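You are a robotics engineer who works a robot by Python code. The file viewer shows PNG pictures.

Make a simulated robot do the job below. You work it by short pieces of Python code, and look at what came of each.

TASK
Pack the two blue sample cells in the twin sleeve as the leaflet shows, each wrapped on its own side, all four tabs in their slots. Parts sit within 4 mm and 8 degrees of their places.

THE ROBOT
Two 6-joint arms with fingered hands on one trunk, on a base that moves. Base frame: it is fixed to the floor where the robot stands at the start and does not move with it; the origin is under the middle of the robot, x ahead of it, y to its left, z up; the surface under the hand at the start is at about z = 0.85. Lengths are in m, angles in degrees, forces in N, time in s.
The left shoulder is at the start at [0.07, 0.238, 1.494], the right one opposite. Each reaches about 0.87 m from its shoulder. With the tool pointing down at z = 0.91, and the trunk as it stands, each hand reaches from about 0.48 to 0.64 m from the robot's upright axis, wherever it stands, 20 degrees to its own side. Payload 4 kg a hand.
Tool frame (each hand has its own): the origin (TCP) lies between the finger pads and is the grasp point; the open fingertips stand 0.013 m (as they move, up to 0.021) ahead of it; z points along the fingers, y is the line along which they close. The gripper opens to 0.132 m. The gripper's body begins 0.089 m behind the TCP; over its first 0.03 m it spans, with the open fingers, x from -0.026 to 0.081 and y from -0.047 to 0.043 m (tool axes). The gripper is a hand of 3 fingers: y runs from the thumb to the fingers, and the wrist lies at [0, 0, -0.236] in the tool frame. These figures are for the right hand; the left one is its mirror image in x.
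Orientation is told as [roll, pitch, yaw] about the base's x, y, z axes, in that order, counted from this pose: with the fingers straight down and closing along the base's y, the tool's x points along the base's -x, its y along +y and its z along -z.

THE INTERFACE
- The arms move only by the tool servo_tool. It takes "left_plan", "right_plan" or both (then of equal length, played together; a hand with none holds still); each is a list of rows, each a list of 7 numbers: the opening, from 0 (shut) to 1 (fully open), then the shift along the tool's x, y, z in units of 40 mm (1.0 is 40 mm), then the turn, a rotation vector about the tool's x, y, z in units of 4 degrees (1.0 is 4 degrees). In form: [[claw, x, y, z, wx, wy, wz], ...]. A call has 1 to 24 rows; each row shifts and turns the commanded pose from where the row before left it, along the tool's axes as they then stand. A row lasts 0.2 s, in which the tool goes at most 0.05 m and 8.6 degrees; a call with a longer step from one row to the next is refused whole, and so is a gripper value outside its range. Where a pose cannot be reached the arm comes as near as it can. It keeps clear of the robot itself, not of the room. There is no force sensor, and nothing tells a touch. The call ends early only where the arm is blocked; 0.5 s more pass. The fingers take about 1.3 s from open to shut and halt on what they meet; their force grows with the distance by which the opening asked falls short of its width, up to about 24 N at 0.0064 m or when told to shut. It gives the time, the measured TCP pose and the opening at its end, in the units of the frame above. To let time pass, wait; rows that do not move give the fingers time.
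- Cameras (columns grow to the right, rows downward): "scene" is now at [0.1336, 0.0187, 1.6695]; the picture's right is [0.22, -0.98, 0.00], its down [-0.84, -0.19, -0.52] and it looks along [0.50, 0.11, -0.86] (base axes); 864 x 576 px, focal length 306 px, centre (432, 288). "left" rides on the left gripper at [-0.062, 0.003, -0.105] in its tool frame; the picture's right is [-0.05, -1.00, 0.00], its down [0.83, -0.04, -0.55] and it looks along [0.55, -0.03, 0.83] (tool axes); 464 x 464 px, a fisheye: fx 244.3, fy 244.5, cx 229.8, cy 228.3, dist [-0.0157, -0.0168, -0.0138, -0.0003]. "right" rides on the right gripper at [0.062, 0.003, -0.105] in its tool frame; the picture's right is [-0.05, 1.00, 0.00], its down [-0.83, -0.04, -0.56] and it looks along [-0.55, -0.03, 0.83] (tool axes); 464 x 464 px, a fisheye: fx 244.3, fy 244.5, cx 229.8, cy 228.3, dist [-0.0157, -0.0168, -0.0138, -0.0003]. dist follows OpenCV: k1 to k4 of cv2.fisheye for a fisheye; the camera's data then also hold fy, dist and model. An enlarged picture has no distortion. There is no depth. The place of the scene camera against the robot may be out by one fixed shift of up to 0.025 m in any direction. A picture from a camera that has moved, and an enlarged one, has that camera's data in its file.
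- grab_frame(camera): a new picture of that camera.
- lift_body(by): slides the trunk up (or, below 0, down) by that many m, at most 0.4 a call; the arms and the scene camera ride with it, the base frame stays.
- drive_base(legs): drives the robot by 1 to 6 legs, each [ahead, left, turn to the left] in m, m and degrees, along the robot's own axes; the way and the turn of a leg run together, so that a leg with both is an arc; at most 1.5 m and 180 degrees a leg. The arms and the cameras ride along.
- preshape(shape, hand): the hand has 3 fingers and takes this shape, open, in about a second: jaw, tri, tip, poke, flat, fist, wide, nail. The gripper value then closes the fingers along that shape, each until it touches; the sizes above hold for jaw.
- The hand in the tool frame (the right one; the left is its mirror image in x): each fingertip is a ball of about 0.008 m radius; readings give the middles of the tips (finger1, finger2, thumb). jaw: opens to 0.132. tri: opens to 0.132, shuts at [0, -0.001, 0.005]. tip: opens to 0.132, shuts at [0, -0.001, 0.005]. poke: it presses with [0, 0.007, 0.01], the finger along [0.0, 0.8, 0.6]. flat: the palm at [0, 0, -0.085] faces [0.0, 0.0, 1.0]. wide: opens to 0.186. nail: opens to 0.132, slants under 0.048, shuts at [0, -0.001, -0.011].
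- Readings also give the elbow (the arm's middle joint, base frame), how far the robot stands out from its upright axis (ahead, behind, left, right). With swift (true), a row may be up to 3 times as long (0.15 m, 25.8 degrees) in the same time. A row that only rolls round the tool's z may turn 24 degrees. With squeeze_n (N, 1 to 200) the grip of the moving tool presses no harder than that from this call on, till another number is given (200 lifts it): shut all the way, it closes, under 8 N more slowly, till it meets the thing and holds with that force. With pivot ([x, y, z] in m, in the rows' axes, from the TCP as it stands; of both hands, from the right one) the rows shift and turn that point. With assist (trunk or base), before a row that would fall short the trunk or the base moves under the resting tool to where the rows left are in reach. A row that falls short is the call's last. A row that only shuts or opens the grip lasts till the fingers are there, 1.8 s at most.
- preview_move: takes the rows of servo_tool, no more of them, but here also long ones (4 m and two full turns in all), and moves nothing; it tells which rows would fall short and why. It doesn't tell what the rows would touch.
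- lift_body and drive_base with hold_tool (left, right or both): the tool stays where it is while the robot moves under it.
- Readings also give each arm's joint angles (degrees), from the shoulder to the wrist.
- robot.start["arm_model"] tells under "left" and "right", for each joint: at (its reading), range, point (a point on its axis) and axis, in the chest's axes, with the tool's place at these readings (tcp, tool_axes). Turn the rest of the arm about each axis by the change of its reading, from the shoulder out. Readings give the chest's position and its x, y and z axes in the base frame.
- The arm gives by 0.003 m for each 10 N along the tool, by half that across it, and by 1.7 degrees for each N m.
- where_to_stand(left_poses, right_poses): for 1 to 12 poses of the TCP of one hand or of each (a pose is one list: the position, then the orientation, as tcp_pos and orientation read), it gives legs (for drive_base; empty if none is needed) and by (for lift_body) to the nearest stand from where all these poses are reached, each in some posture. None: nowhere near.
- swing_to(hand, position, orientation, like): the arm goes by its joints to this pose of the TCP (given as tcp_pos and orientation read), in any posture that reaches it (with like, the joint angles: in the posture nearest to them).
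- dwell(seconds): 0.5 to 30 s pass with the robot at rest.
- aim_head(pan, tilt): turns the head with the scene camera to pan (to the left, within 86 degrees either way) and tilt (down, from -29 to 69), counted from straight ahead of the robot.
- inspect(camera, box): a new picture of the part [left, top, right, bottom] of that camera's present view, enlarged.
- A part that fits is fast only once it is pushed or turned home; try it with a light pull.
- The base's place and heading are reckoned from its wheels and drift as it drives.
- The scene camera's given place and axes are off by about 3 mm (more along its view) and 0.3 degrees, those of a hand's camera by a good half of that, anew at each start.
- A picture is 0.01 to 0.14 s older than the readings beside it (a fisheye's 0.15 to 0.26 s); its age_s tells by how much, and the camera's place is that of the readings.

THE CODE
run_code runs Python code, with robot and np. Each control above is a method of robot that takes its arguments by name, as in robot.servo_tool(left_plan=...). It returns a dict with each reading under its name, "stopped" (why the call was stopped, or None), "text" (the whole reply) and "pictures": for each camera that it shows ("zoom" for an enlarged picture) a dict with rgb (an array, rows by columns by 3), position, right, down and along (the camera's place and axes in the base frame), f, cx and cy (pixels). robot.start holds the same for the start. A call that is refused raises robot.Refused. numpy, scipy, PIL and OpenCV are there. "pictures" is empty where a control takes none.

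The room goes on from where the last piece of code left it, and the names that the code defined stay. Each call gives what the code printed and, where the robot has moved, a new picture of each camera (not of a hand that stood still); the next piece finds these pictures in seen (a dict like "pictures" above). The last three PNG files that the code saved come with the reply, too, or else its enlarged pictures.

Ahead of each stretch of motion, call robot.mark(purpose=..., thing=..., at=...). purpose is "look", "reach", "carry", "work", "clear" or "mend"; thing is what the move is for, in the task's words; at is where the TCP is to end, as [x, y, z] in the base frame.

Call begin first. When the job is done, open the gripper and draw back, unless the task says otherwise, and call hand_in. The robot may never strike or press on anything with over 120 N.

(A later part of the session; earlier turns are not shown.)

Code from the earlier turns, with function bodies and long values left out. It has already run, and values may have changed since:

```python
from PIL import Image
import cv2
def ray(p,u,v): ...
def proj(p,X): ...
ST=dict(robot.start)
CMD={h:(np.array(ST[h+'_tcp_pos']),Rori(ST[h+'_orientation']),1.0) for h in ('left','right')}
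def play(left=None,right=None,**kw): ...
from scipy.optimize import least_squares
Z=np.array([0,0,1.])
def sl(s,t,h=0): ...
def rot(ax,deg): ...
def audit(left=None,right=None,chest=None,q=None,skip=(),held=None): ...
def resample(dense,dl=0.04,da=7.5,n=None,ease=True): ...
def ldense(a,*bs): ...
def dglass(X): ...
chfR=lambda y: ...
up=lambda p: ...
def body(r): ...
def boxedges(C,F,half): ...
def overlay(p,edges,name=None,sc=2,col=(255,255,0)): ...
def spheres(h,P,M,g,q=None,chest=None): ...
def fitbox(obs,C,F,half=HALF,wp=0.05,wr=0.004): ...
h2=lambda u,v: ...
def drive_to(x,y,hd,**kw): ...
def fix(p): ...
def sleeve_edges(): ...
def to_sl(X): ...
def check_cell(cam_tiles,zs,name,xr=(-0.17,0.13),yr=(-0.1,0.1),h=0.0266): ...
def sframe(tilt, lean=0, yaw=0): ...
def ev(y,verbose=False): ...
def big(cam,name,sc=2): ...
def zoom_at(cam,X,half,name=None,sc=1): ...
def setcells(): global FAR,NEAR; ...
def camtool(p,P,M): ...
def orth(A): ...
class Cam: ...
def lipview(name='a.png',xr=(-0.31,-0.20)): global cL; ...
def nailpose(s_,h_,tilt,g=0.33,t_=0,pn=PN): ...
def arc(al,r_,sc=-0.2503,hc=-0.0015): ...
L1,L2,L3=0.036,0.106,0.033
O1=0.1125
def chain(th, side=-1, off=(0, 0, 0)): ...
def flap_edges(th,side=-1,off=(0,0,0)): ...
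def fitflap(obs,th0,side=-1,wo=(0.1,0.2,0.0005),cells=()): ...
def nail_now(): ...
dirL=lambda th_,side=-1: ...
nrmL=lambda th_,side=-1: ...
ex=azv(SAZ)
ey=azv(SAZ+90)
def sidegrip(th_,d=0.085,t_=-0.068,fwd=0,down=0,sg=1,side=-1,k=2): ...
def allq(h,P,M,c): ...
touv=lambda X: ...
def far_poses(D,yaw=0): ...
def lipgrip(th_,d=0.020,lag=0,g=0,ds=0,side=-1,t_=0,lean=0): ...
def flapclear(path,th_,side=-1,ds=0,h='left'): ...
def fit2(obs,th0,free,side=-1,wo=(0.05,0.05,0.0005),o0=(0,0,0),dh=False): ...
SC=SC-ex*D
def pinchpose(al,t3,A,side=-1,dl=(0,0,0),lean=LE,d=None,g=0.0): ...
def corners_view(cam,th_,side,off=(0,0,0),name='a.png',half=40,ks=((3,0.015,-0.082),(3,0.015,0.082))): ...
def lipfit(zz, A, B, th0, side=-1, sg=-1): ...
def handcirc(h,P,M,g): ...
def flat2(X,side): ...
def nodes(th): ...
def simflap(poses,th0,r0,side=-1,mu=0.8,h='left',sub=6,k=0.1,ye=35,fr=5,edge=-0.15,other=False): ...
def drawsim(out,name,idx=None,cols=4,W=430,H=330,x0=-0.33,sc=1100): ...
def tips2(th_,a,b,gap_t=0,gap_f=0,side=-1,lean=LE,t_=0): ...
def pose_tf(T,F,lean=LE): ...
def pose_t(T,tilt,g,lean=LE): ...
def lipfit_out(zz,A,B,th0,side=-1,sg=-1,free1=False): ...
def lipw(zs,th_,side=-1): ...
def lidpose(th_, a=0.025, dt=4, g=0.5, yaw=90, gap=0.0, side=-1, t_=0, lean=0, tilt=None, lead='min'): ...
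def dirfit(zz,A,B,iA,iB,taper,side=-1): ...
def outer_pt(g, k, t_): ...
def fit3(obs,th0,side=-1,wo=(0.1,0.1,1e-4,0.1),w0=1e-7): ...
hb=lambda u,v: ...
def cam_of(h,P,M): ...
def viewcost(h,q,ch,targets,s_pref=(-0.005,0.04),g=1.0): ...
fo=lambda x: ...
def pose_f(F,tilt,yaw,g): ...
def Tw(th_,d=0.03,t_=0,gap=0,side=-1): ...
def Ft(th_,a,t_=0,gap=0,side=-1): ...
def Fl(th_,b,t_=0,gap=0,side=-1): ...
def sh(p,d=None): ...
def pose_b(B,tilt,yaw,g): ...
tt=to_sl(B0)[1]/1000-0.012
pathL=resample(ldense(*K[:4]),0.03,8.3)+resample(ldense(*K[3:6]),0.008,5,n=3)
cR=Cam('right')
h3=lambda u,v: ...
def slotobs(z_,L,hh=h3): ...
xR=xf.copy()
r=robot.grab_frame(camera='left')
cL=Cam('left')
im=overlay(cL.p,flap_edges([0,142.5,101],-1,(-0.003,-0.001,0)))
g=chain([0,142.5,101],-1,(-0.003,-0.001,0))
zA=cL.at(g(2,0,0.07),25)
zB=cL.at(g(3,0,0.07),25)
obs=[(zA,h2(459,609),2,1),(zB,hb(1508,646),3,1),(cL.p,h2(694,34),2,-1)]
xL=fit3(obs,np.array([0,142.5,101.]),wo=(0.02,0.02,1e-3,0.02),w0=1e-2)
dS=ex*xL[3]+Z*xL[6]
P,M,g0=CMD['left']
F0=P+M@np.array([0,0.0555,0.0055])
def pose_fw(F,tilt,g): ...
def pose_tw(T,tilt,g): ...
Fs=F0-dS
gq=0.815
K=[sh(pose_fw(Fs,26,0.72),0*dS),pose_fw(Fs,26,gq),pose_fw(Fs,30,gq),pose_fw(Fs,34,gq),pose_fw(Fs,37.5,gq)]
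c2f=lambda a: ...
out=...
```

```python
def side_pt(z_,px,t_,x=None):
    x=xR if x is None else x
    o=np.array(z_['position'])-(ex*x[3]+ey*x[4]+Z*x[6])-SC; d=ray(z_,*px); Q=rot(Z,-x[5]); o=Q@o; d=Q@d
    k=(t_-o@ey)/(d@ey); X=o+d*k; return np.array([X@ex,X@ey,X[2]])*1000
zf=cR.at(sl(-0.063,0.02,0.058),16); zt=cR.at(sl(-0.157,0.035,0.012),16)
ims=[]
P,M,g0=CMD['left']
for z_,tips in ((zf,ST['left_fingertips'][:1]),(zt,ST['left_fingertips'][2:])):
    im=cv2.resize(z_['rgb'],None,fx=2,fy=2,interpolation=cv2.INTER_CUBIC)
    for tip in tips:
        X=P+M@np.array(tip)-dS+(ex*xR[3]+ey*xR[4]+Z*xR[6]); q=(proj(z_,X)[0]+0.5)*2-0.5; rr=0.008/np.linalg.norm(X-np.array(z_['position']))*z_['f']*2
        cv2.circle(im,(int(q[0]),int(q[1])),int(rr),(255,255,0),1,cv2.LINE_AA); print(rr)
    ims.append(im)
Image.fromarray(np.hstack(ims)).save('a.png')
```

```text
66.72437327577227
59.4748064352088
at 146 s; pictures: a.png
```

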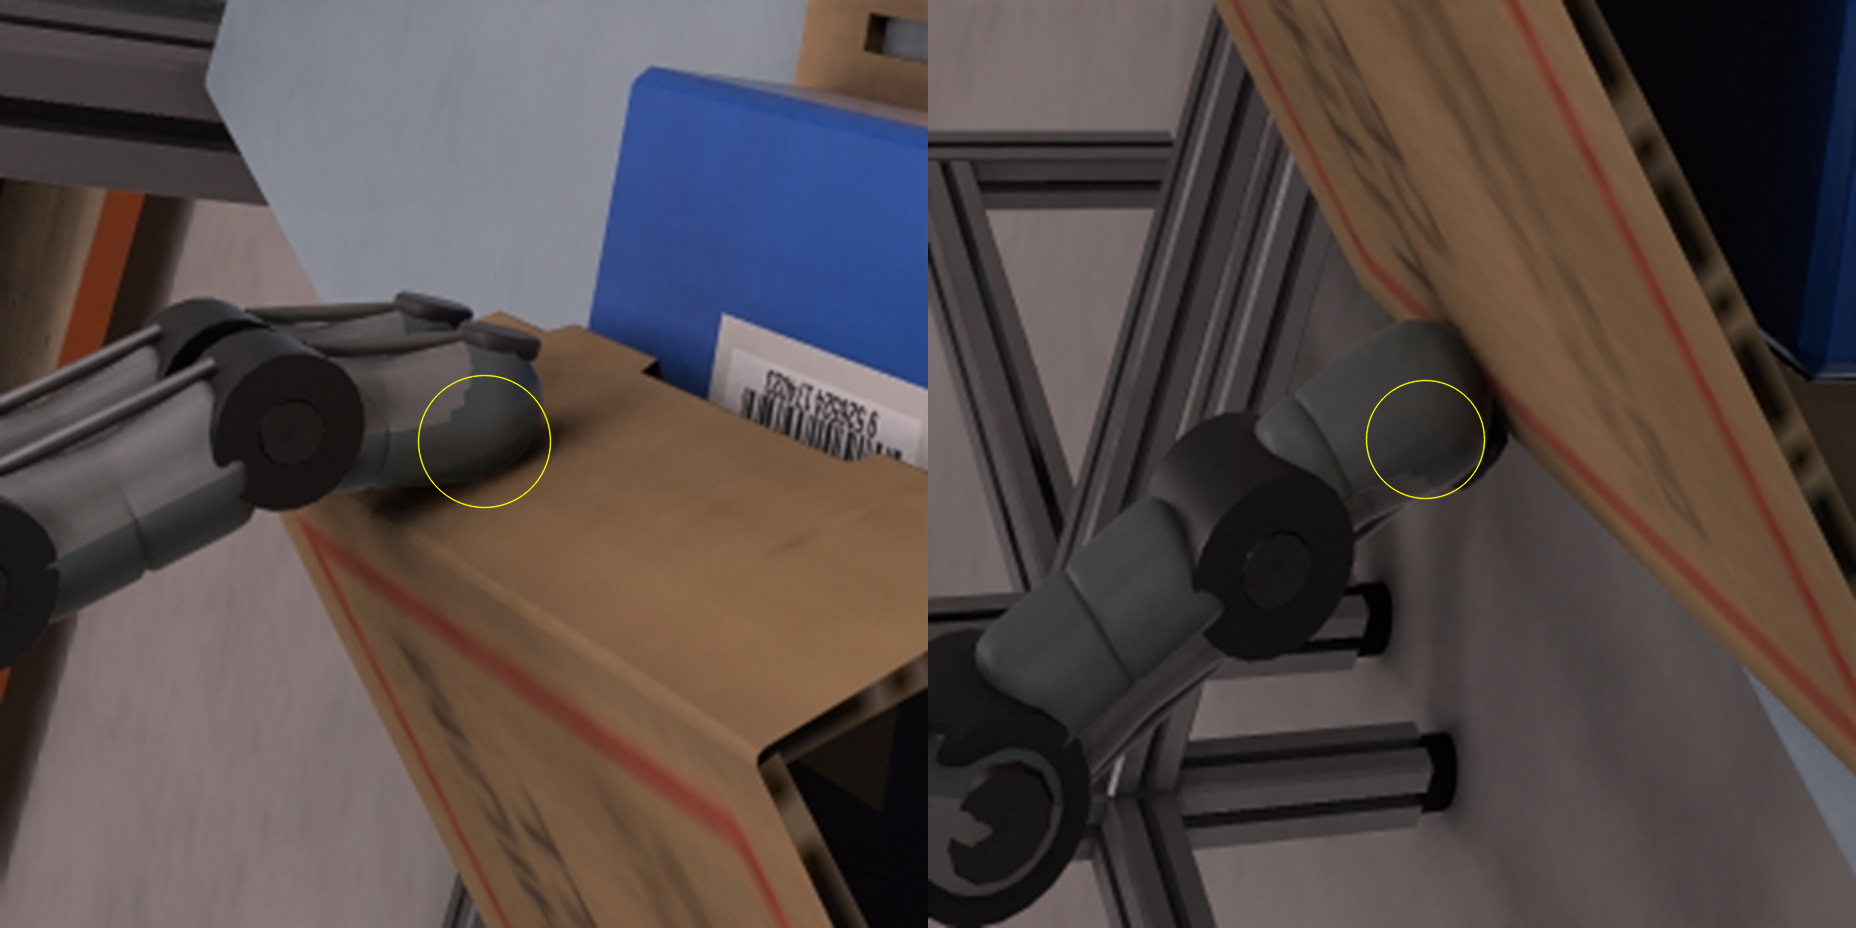

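```python
dS=-ex*0.006-Z*0.0027
Fs=F0-dS; C2=c2f(0); v=Fs-C2; print(np.hypot(v@ex,v[2]),np.degrees(np.arctan2(v[2],v@ex)))
def pol(C,R_,an): return C+ex*R_*np.cos(np.radians(an))+Z*R_*np.sin(np.radians(an))
gq=0.86
K=[pose_fw(Fs,26.5,0.72),pose_fw(pol(C2,0.119,31),24,0.80),pose_fw(pol(C2,0.1235,32),24,gq),pose_fw(pol(C2,0.122,36),30,gq),pose_fw(pol(C2,0.117,39),39,gq),pose_fw(pol(C2,0.117,41),46,gq)]
for a,R_,an,tl in ((8,0.118,40,46),(25,0.118,38,43),(45,0.118,36,39),(65,0.118,34,36),(85,0.118,32,33),(99,0.118,31,32),(85,0.118,20,21),(74,0.118,10,11)):
    K.append(pose_fw(pol(c2f(a),R_,an),tl,gq))
for mu in (0.5,0.8,1.2):
    out=simflap(K,[0,142.5,101],[2,99,77],mu=mu,k=(0.13,0.1,0.1),edge=-0.138); print(mu,[tuple(o[0].round().astype(int).tolist()) for o in out],out[-1][1].round())
drawsim(out,'a.png')
```

```text
0.11397737101217474 31.314910095385954
0.5 [(-1, 143, 104), (5, 139, 91), (12, 133, 84), (8, 131, 86), (-1, 134, 92), (-3, 133, 91), (6, 126, 87), (24, 111, 87), (44, 103, 78), (65, 103, 77), (87, 96, 77), (105, 78, 77), (85, 92, 77), (73, 94, 77)] [67. 88. 77.]
0.8 [(-1, 143, 105), (5, 139, 91), (12, 133, 84), (8, 131, 86), (-1, 134, 92), (-3, 134, 91), (6, 126, 86), (24, 111, 87), (44, 102, 78), (65, 103, 77), (87, 96, 77), (105, 78, 77), (85, 92, 77), (73, 94, 77)] [67. 88. 77.]
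1.2 [(-1, 143, 105), (5, 139, 91), (12, 133, 84), (8, 131, 85), (-1, 134, 92), (-3, 134, 91), (6, 127, 86), (24, 111, 87), (44, 102, 78), (65, 103, 77), (87, 96, 77), (105, 78, 77), (85, 92, 77), (73, 94, 77)] [67. 88. 77.]
at 146 s; pictures: a.png
```

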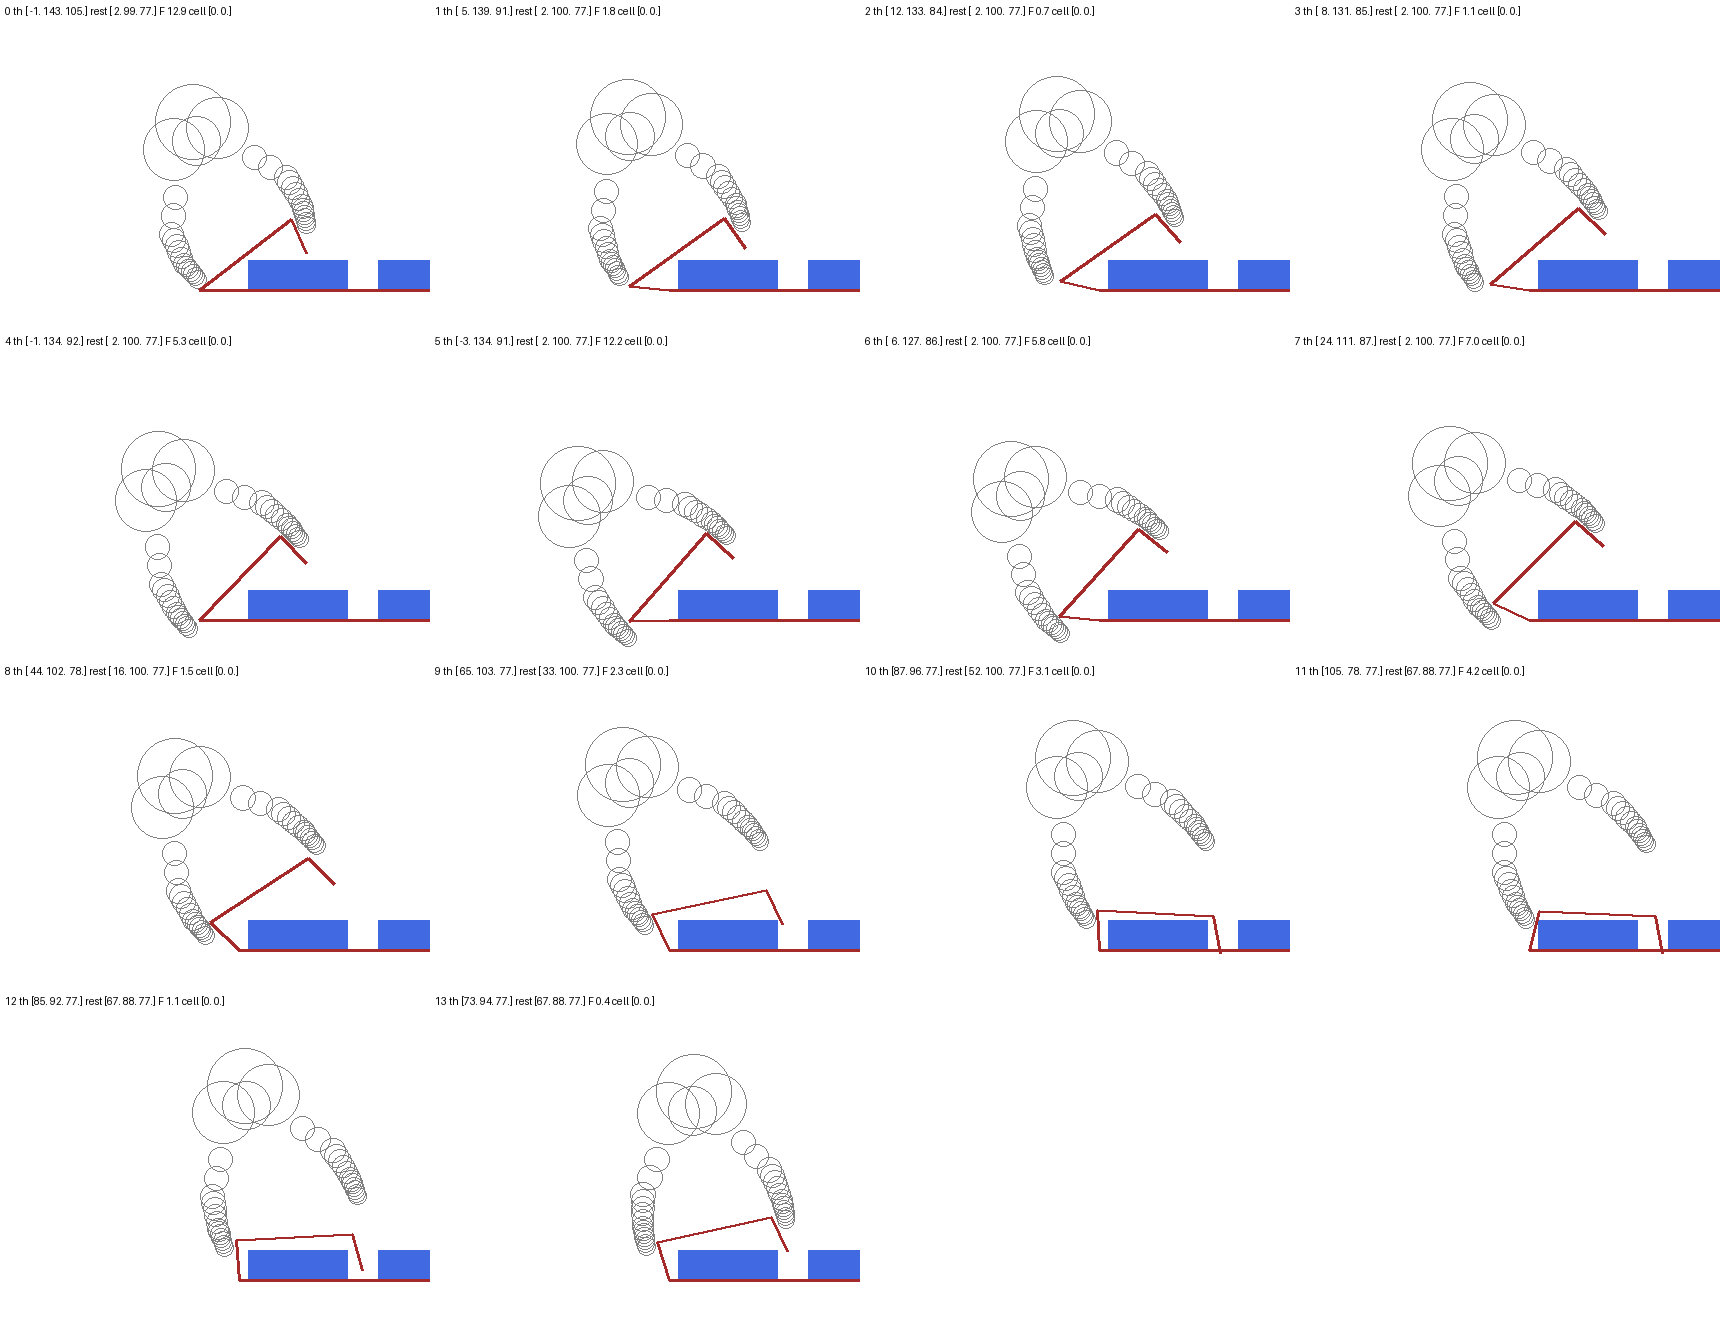

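```python
gq=0.88
K=[pose_fw(Fs,26.5,0.72),pose_fw(pol(C2,0.117,38),31,0.80),pose_fw(pol(C2,0.121,46),37,gq),pose_fw(pol(C2,0.137,52),41,gq),pose_fw(pol(C2,0.137,54),43,gq),pose_fw(pol(C2,0.122,53),46,gq),pose_fw(pol(C2,0.119,52),53,gq),pose_fw(pol(C2,0.120,51),57,gq)]
for a,R_,an,tl in ((12,0.120,47,53),(28,0.120,41,46),(45,0.120,35,39),(65,0.120,28,31),(85,0.120,24,26),(98,0.120,22,23),(85,0.120,12,13),(72,0.120,6,7)):
    K.append(pose_fw(pol(c2f(a),R_,an),tl,gq))
for mu in (0.4,0.8,1.2):
    out=simflap(K,[0,142.5,101],[2,99,77],mu=mu,k=(0.13,0.1,0.1),edge=-0.138); print(mu,[tuple(o[0].round().astype(int).tolist()) for o in out],out[-1][1].round())
    if mu==0.8: drawsim(out,'a.png')
```

```text
0.4 [(-1, 143, 104), (0, 135, 93), (4, 123, 86), (1, 102, 78), (1, 101, 77), (0, 101, 87), (0, 101, 98), (-3, 105, 99), (10, 97, 100), (26, 88, 97), (44, 77, 95), (64, 89, 78), (86, 90, 77), (100, 83, 77), (83, 90, 77), (70, 97, 78)] [63. 86. 77.]
0.8 [(-1, 143, 105), (0, 135, 93), (4, 123, 86), (1, 101, 78), (1, 101, 77), (0, 101, 87), (0, 101, 98), (-4, 105, 96), (9, 97, 98), (26, 87, 97), (44, 76, 96), (64, 64, 95), (85, 47, 96), (99, 36, 96), (83, 63, 93), (71, 82, 94)] [62. 53. 77.]
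1.2 [(-1, 143, 105), (1, 135, 93), (4, 123, 86), (1, 101, 78), (1, 101, 77), (0, 100, 87), (0, 100, 98), (-5, 105, 95), (8, 97, 96), (26, 86, 97), (44, 75, 96), (64, 63, 95), (85, 46, 96), (99, 35, 96), (83, 62, 93), (71, 81, 94)] [62. 52. 77.]
at 146 s; pictures: a.png
```

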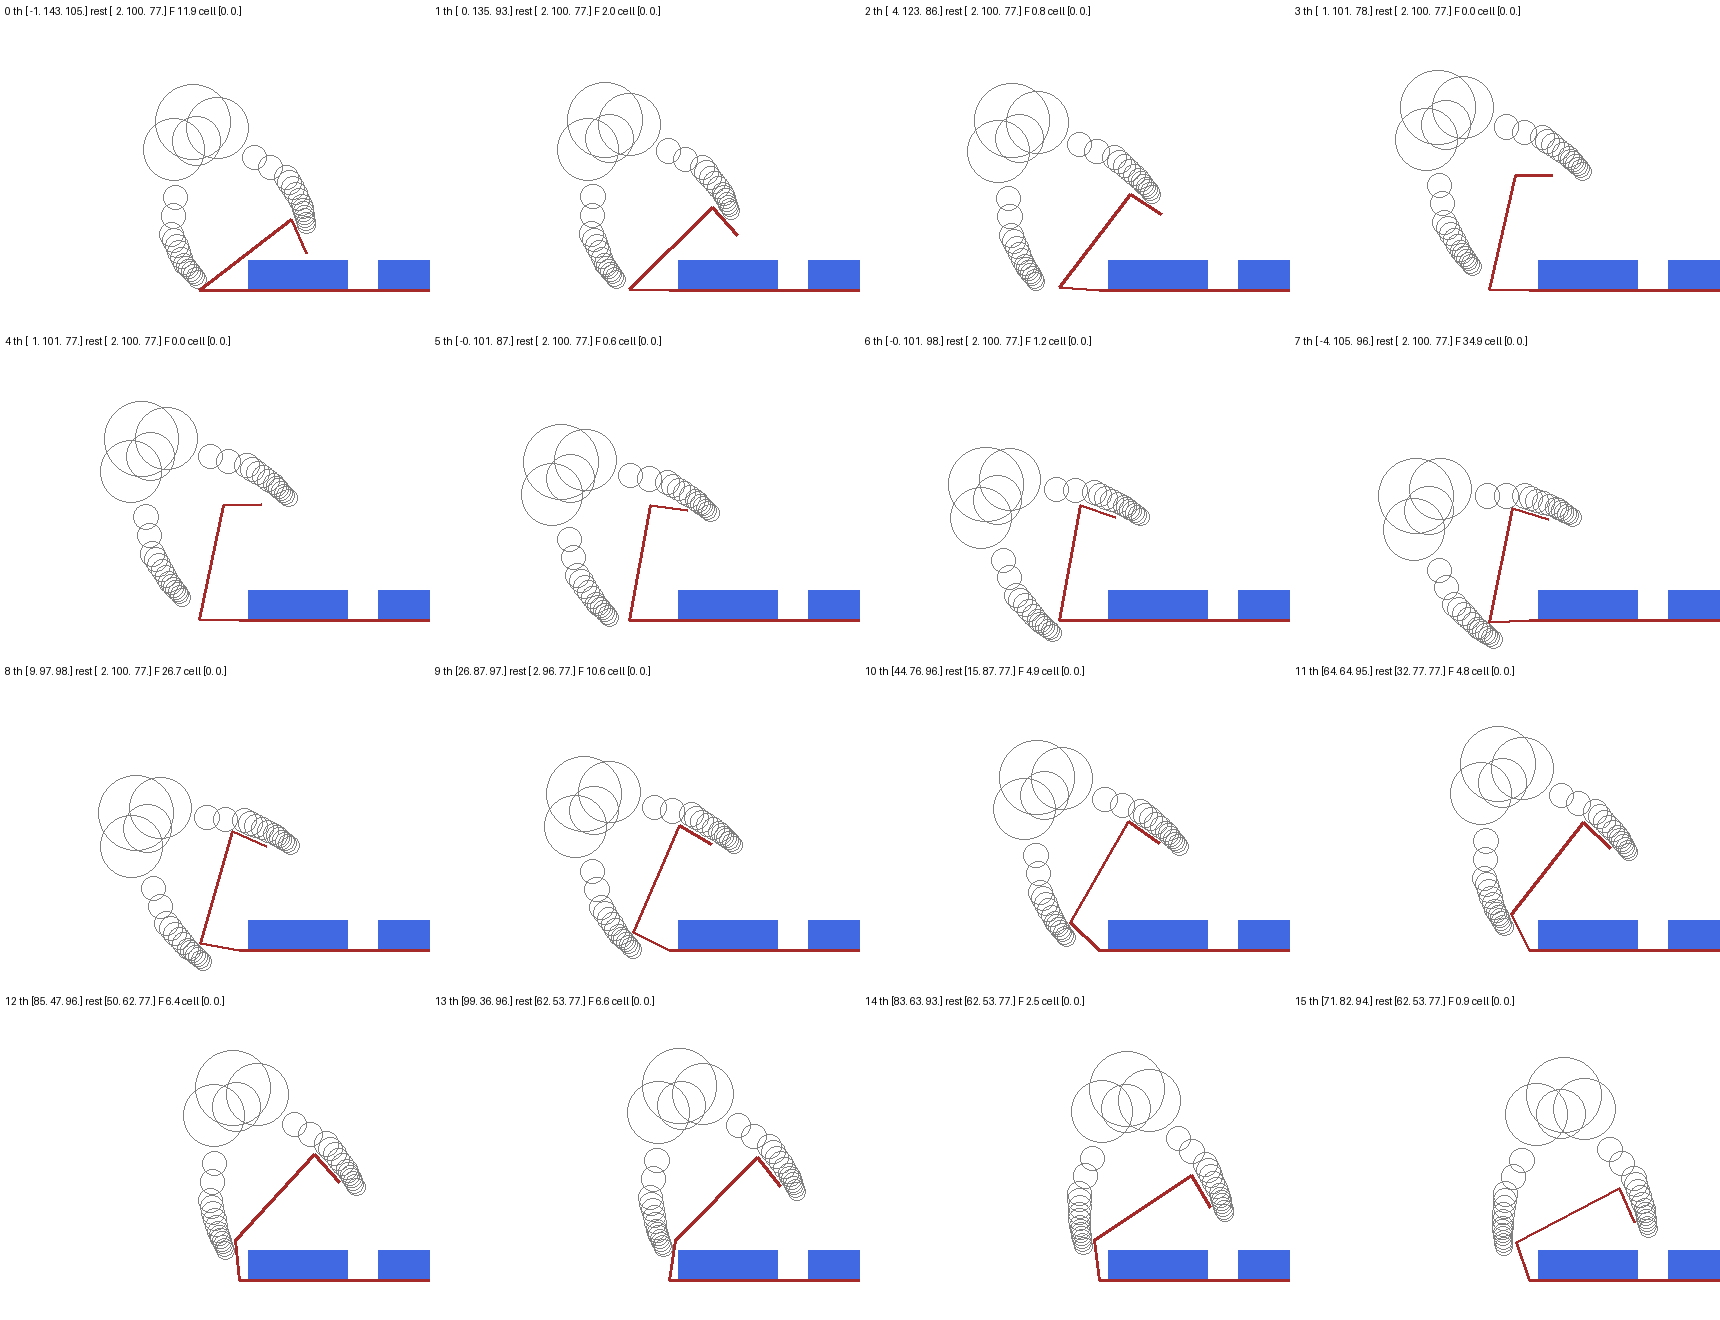

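```python
K=[pose_fw(pol(C2,0.116,35),28.5,0.80),pose_fw(pol(C2,0.118,41),33,0.85),pose_fw(pol(C2,0.121,48),38,gq),pose_fw(pol(C2,0.126,54),43,gq),pose_fw(pol(C2,0.136,58),47,gq)]
path=[sh(p,dS) for p in K]
audit(left=path,skip=('cellF',)); print([to_sl(p[0]-dS+p[1]@np.array([0,-(p[2]*0.066+0.008),0.004])).round() for p in path])
robot.mark(purpose='mend',thing='near flap of the twin sleeve',at=list(map(float,path[-1][0])))
play(left=path); print(ST['left_fingertips'])
cR=Cam('right'); zr=cR.at(sl(-0.09,-0.05,0.06),70)
def sideview(th_,name='a.png',circ=True,side=-1,z_=None,hand=True,sc=3):
    z_=z_ or zr; oR=ex*xR[3]+ey*xR[4]+Z*xR[6]
    im=overlay(z_,[(a+Z*xR[6],b+Z*xR[6]) for a,b in flap_edges(th_,side,xR[3:6])] if th_ is not None else [],None,sc)
    if hand:
        X,r=handcirc('left',*CMD['left'])
        for X_,r_ in list(zip(X,r))[14:42:2]:
            X_=X_-dS+oR; q=(proj(z_,X_)[0]+0.5)*sc-0.5; cv2.circle(im,(int(q[0]),int(q[1])),int(r_/np.linalg.norm(X_-np.array(z_['position']))*z_['f']*sc),(0,255,0),1,cv2.LINE_AA)
    Image.fromarray(im).save(name)
sideview([0,99,77])
```

```text
left 5 rows; unreachable 0 margin 27.4 maxstep 7.0 end q [-23.  -0.   0. 102.  -7. -33.   9.]
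  clear {'table': 0.014, 'glass': 0.328, 'leaf': 0.402, 'leafback': 0.429, 'leafbase': 0.386, 'cellN': 0.03}
  arm-arm 0.238 at row 0
[array([-161.,   30.,    9.]), array([-168.,   30.,    8.]), array([-172.,   30.,    9.]), array([-172.,   30.,   13.]), array([-167.,   30.,   19.])]
left at [0.3365 0.0208 0.9212] err mm [0.6 0.1 0.5] deg [0.1 0.1 0. ] grip 0.1169 t 147.8
[[-0.0127, 0.0659, 0.0044], [0.0121, 0.0662, 0.006], [0.0005, -0.0664, 0.004]]
at 148 s; pictures: scene, left, a.png
```

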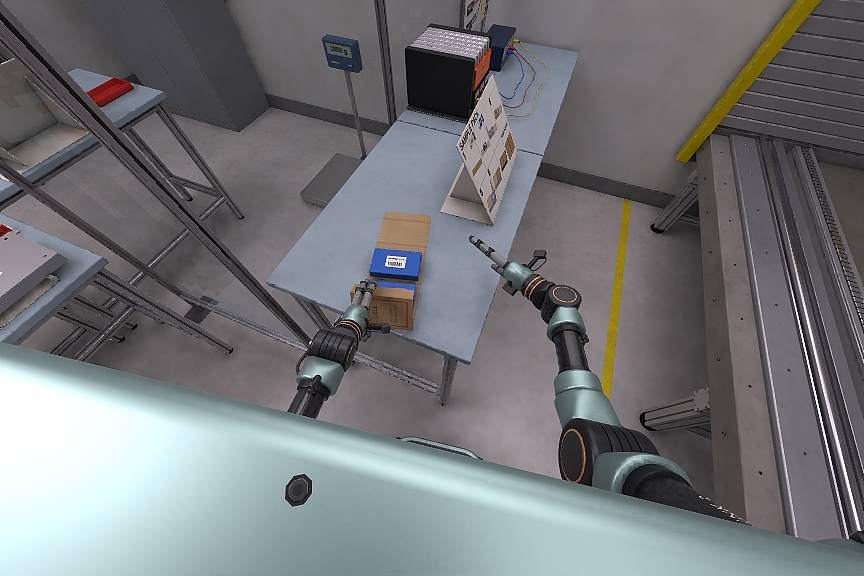

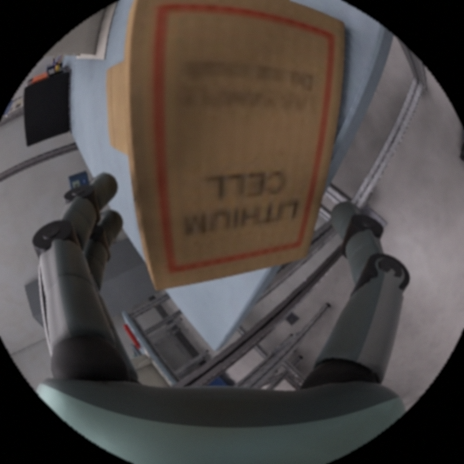

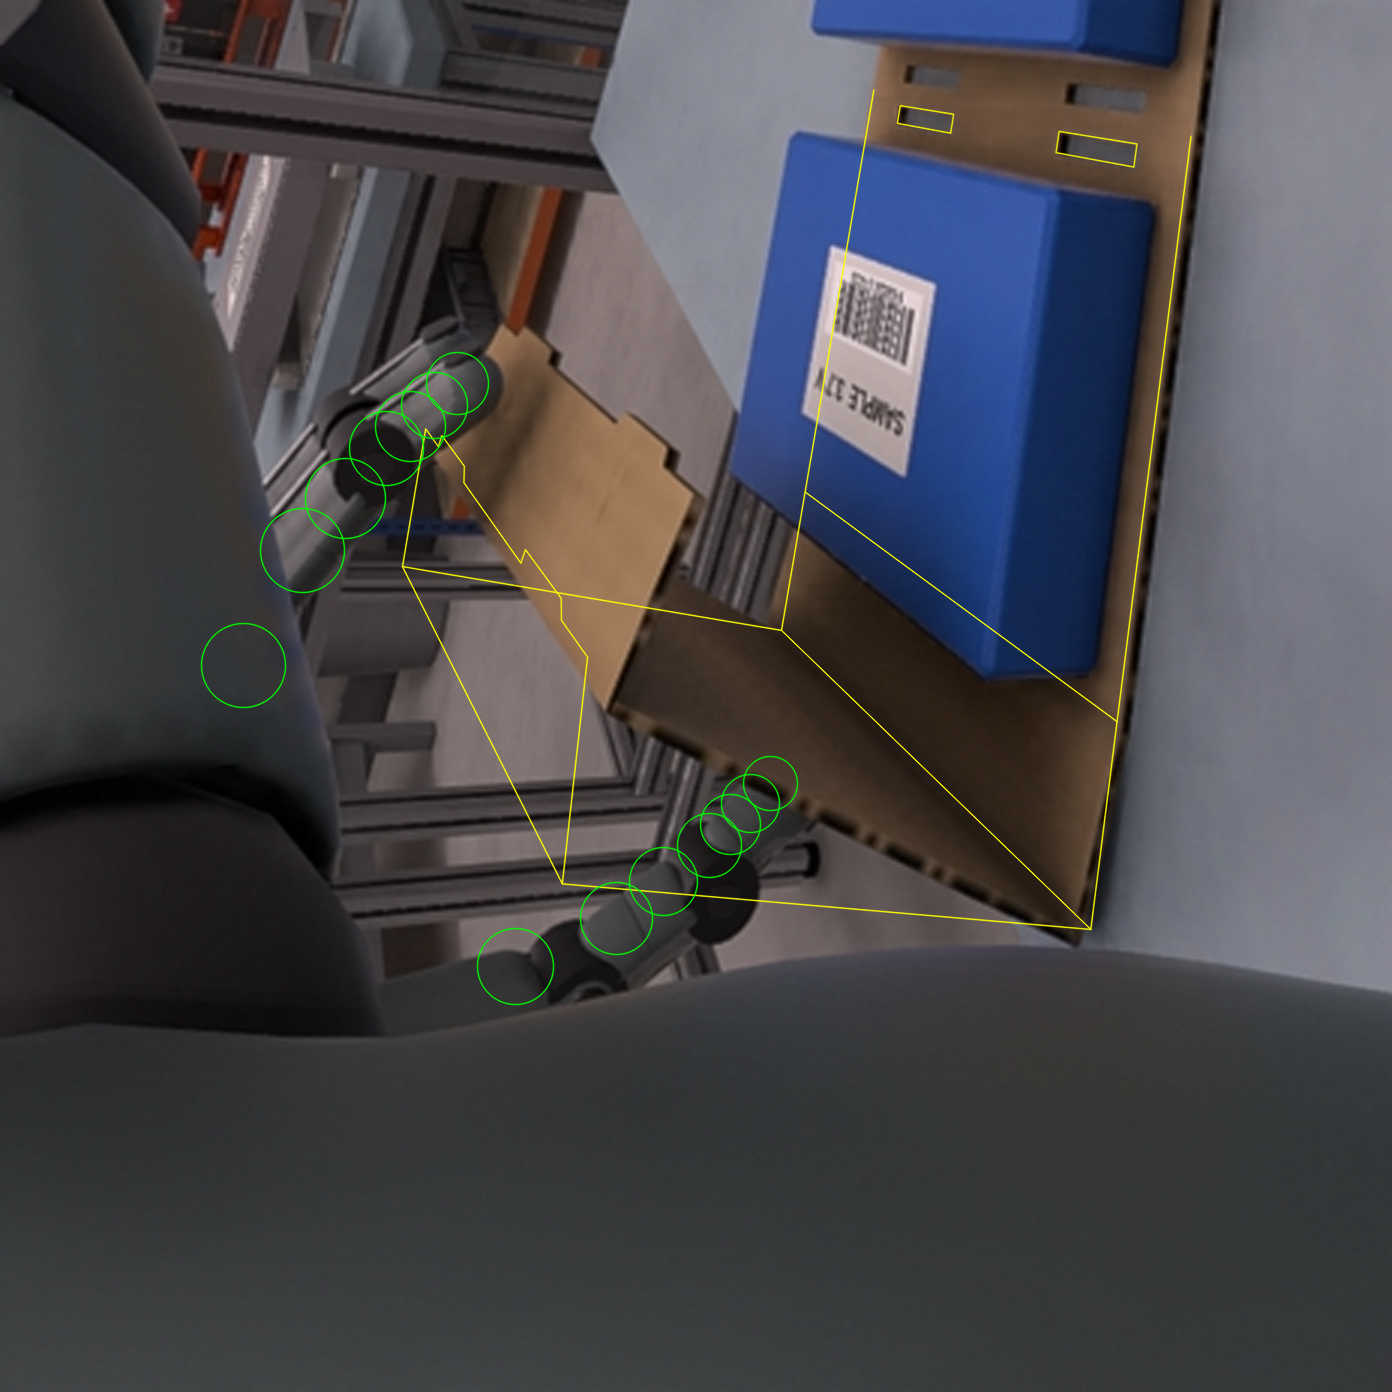

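```python
def sidefit(z_,obs,th0,side=-1,hh=h3,w0=1e-7):
    def f(x):
        g=chain(x,side,xR[3:6]); out=[]
        for px,k,t_ in obs:
            X=outer_pt(g,k,t_) if np.isscalar(k) else g(*k)
            out+=list(np.cross(X+Z*xR[6]-np.array(z_['position']),ray(z_,*hh(*px))))
        return np.r_[out,(x-th0)*w0]
    s=least_squares(f,np.array(th0,float)); r_=f(s.x)[:3*len(obs)].reshape(-1,3); g=chain(s.x,side)
    print('angles',s.x.round(1),'res',(np.linalg.norm(r_,axis=1)*1000).round(1),'tab mid',to_sl(g(3,0.036,0,-0.0015)).round(1),'apex',to_sl(g(3,0,0)).round(1)); return s.x
thN=sidefit(zr,[((609,709),3,-1),((692,494),4,-1),((1078,945),2,-1),((503,323),4,1)],[0,118,80])
zr2=cR.at(sl(-0.10,0.02,0.06),45); sideview(thN,z_=zr2)
```

```text
angles [  5.3 108.7  82.5] res [0.6 0.6 0.5 0.2] tab mid [-70.3  -0.   91.4] apex [-105.3   -0.   100.2]
at 148 s; pictures: a.png
```

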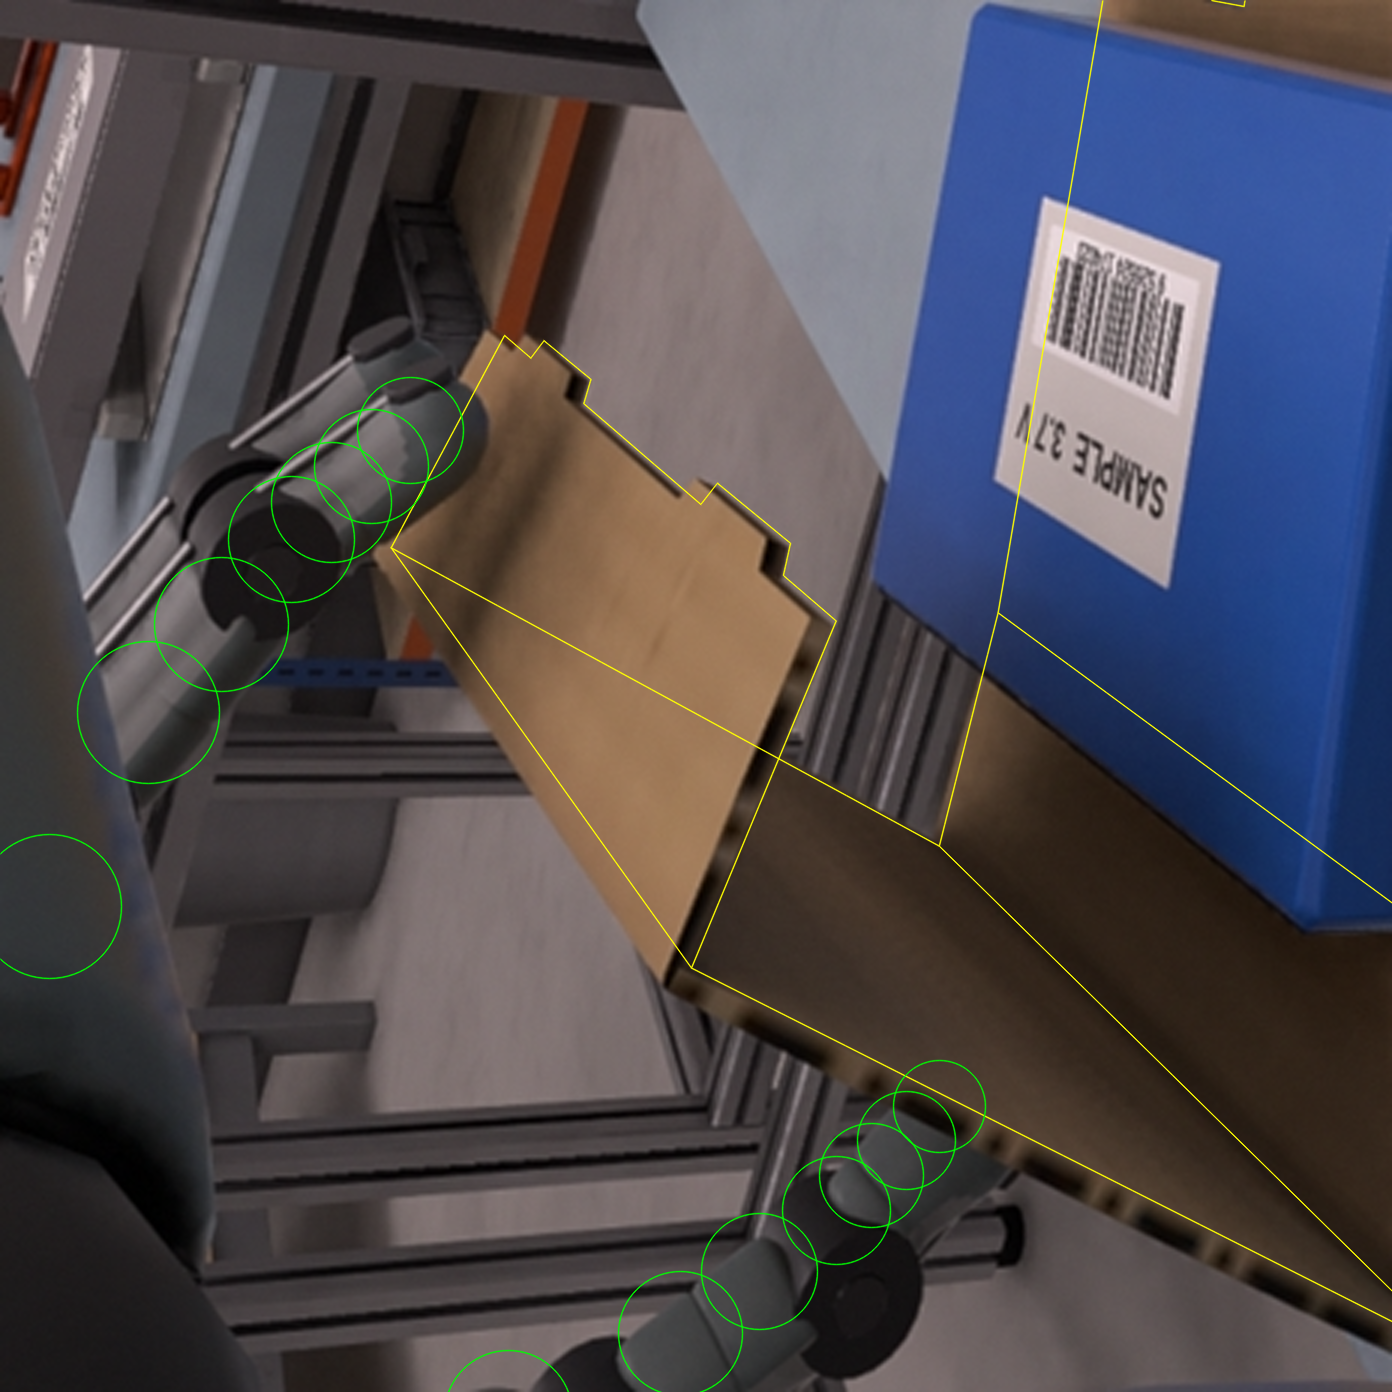

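```python
def handcirc(h,P,M,g):
    sx=1 if h=='right' else -1; w=g*0.066+0.008; L=[]
    kn=np.interp(w,[0.008,0.019,0.041,0.074],[0.047,0.052,0.058,0.059]); di=np.interp(w,[0.008,0.019,0.041,0.074],[0.027,0.036,0.053,0.069])
    for x_,sy in ((0.012,1),(-0.012,1),(0,-1)):
        K_=np.array([[w,0.005,0.008],[di,-0.015,0.0095],[kn,-0.046,0.0105],[0.031,-0.088,0.011]]) if sy>0 else np.array([[w,0.003,0.009],[di+0.005,-0.021,0.011],[kn+0.005,-0.055,0.012],[0.031,-0.095,0.012]])
        for a,b,n in ((0,1,6),(1,2,5),(2,3,3)):
            for k in np.arange(n)/n:
                y_,z_,r=K_[a]+(K_[b]-K_[a])*k; L.append((x_,sy*y_,z_,r))
    L+=[(0,0.005,-0.125,0.034),(0,0.022,-0.11,0.028),(0,-0.022,-0.11,0.028),(0.062*sx,0,-0.108,0.022)]
    L=np.array(L); return P+L[:,:3]@M.T,L[:,3]
dS=-ex*0.005-Z*0.0018
C5=c2f(5); cur=sh(CMD['left'],-dS)
def carryK(da=0,dR=0):
    K=[cur,pose_fw(pol(C5,0.135,50),40,gq),pose_fw(pol(C5,0.132,43+da),34,gq),pose_fw(pol(C5,0.121+dR,42+da),38,gq),pose_fw(pol(C5,0.119+dR,42+da),43,gq),pose_fw(pol(C5,0.120+dR,42+da),47,gq)]
    for a,R_,an,tl in ((16,0.120,40,45),(30,0.120,37,42),(46,0.120,33,37),(65,0.120,29,32),(84,0.120,25,27),(97,0.120,23,24)):
        K.append(pose_fw(pol(c2f(a),R_+dR,an+da),tl+da,gq))
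    return K
for mu,da in ((0.5,0),(0.8,0),(1.2,0),(0.8,-2),(0.8,2)):
    out=simflap(carryK(da),thN,[5,107,82],mu=mu,k=(0.13,0.1,0.1),edge=-0.138,ye=30); print(mu,da,[tuple(o[0].round().astype(int).tolist())+(round(o[4]),) for o in out[2:]],out[-1][1].round())
    if (mu,da)==(0.8,0): drawsim(out,'a.png')
```

```text
0.5 0 [(5, 109, 82, 0), (2, 110, 88, 0), (0, 111, 93, 1), (2, 110, 94, 1), (13, 101, 94, 2), (27, 109, 83, 1), (44, 110, 82, 2), (64, 108, 78, 2), (85, 98, 81, 4), (98, 84, 81, 4)] [58. 97. 82.]
0.8 0 [(5, 109, 82, 0), (2, 110, 88, 0), (0, 111, 92, 2), (2, 110, 94, 1), (13, 101, 94, 2), (27, 91, 94, 3), (44, 105, 83, 2), (64, 105, 82, 3), (85, 98, 82, 3), (98, 84, 82, 4)] [58. 97. 82.]
1.2 0 [(5, 109, 82, 0), (2, 110, 88, 0), (0, 112, 92, 2), (1, 110, 94, 2), (13, 101, 94, 2), (27, 91, 94, 3), (44, 79, 94, 4), (64, 63, 95, 5), (84, 47, 96, 6), (97, 36, 96, 6)] [57. 56. 82.]
0.8 -2 [(5, 109, 82, 0), (2, 110, 88, 0), (1, 111, 94, 1), (0, 111, 95, 1), (13, 101, 94, 2), (27, 91, 94, 3), (43, 79, 94, 4), (64, 87, 83, 2), (85, 89, 82, 3), (98, 84, 82, 3)] [58. 86. 82.]
0.8 2 [(5, 109, 82, 0), (2, 110, 88, 0), (0, 111, 92, 1), (3, 109, 94, 1), (13, 102, 93, 3), (27, 109, 83, 1), (44, 110, 82, 2), (65, 107, 78, 2), (85, 97, 81, 4), (99, 84, 81, 4)] [58. 97. 82.]
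at 148 s; pictures: a.png
```

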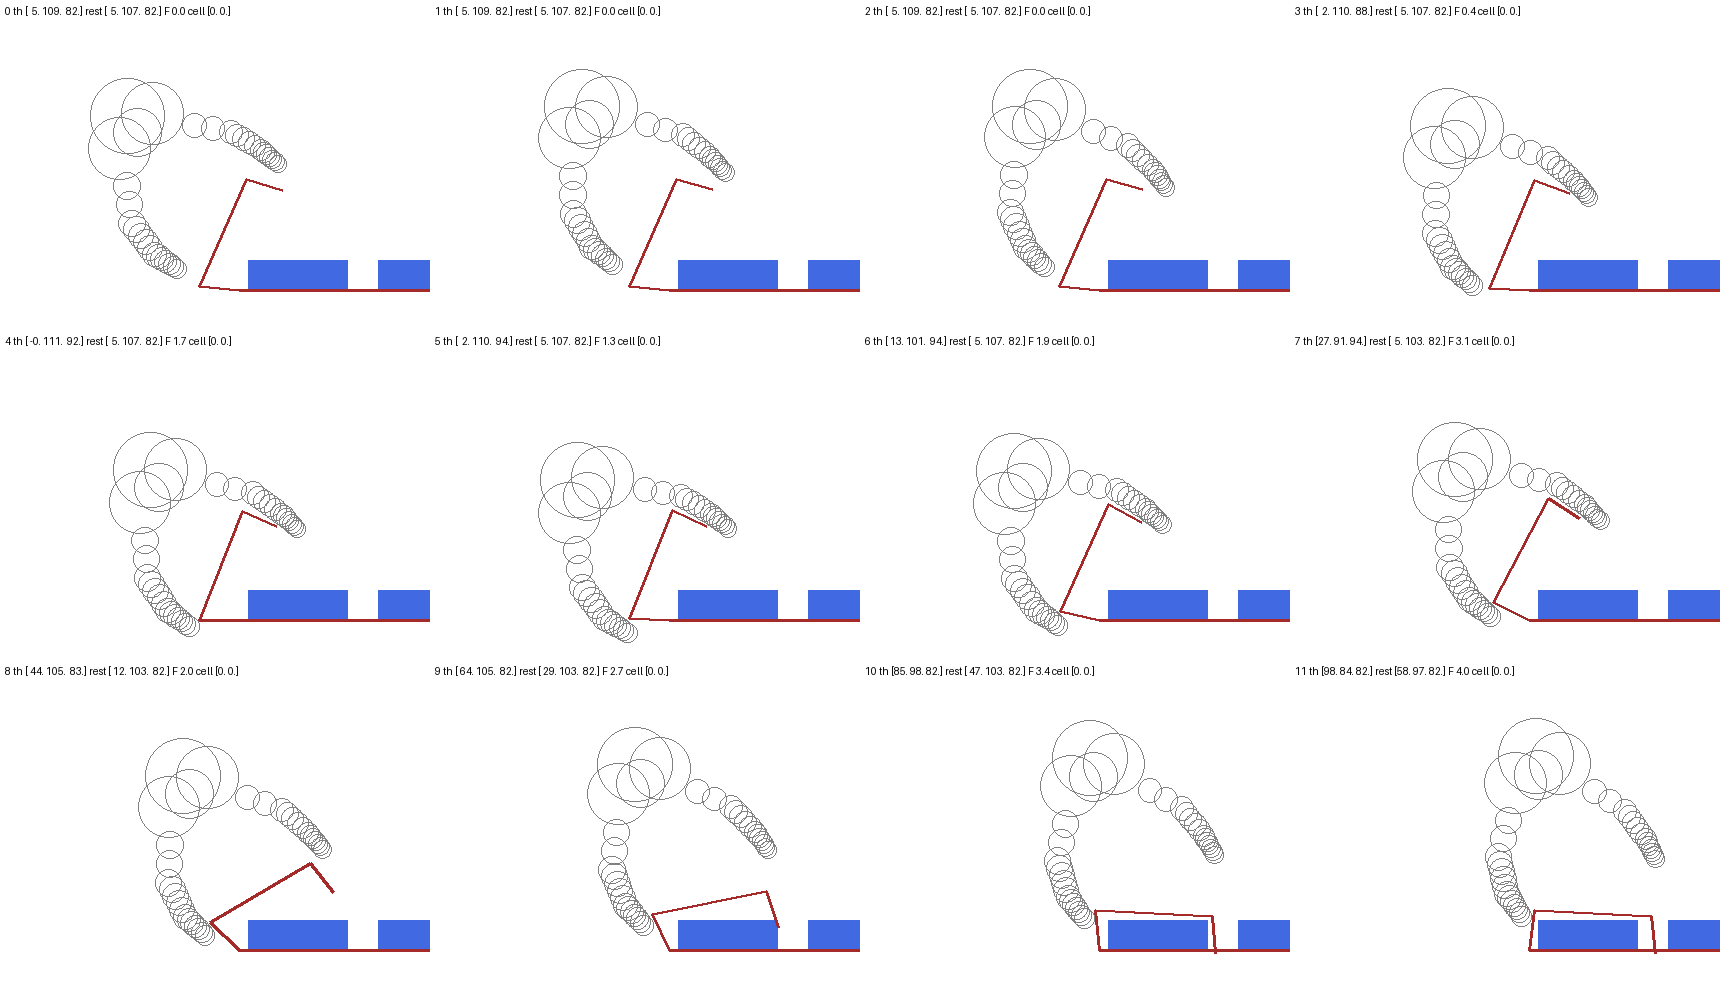

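```python
K=carryK(-1)
path=[sh(p,dS) for p in resample(ldense(*K[:6]),0.014,5,n=7)]
audit(left=path,skip=('cellF',))
robot.mark(purpose='reach',thing='lid of the near flap',at=list(map(float,path[-1][0])))
play(left=path); print(ST['left_fingertips'])
cR=Cam('right'); zr=cR.at(sl(-0.10,0.0,0.045),55); sideview([2,110,94])
cL=Cam('left'); overlay(cL.p,flap_edges([2,110,94],-1,(-0.002,0,0)),'b.png',2);
```

```text
left 7 rows; unreachable 0 margin 28.4 maxstep 8.0 end q [-18.   0.   0.  93.  -8. -28.  10.]
  clear {'table': -0.001, 'glass': 0.332, 'leaf': 0.395, 'leafback': 0.428, 'leafbase': 0.389, 'cellN': 0.043}
  arm-arm 0.242 at row 2
left at [0.3511 0.0327 0.8891] err mm [-0.2 -0.2  1. ] deg [ 0.  -0.2  0. ] grip 0.1157 t 149.6
[[-0.0127, 0.0659, 0.0044], [0.0121, 0.066, 0.0047], [0.0005, -0.0664, 0.004]]
at 150 s; pictures: scene, left, a.png, b.png
```

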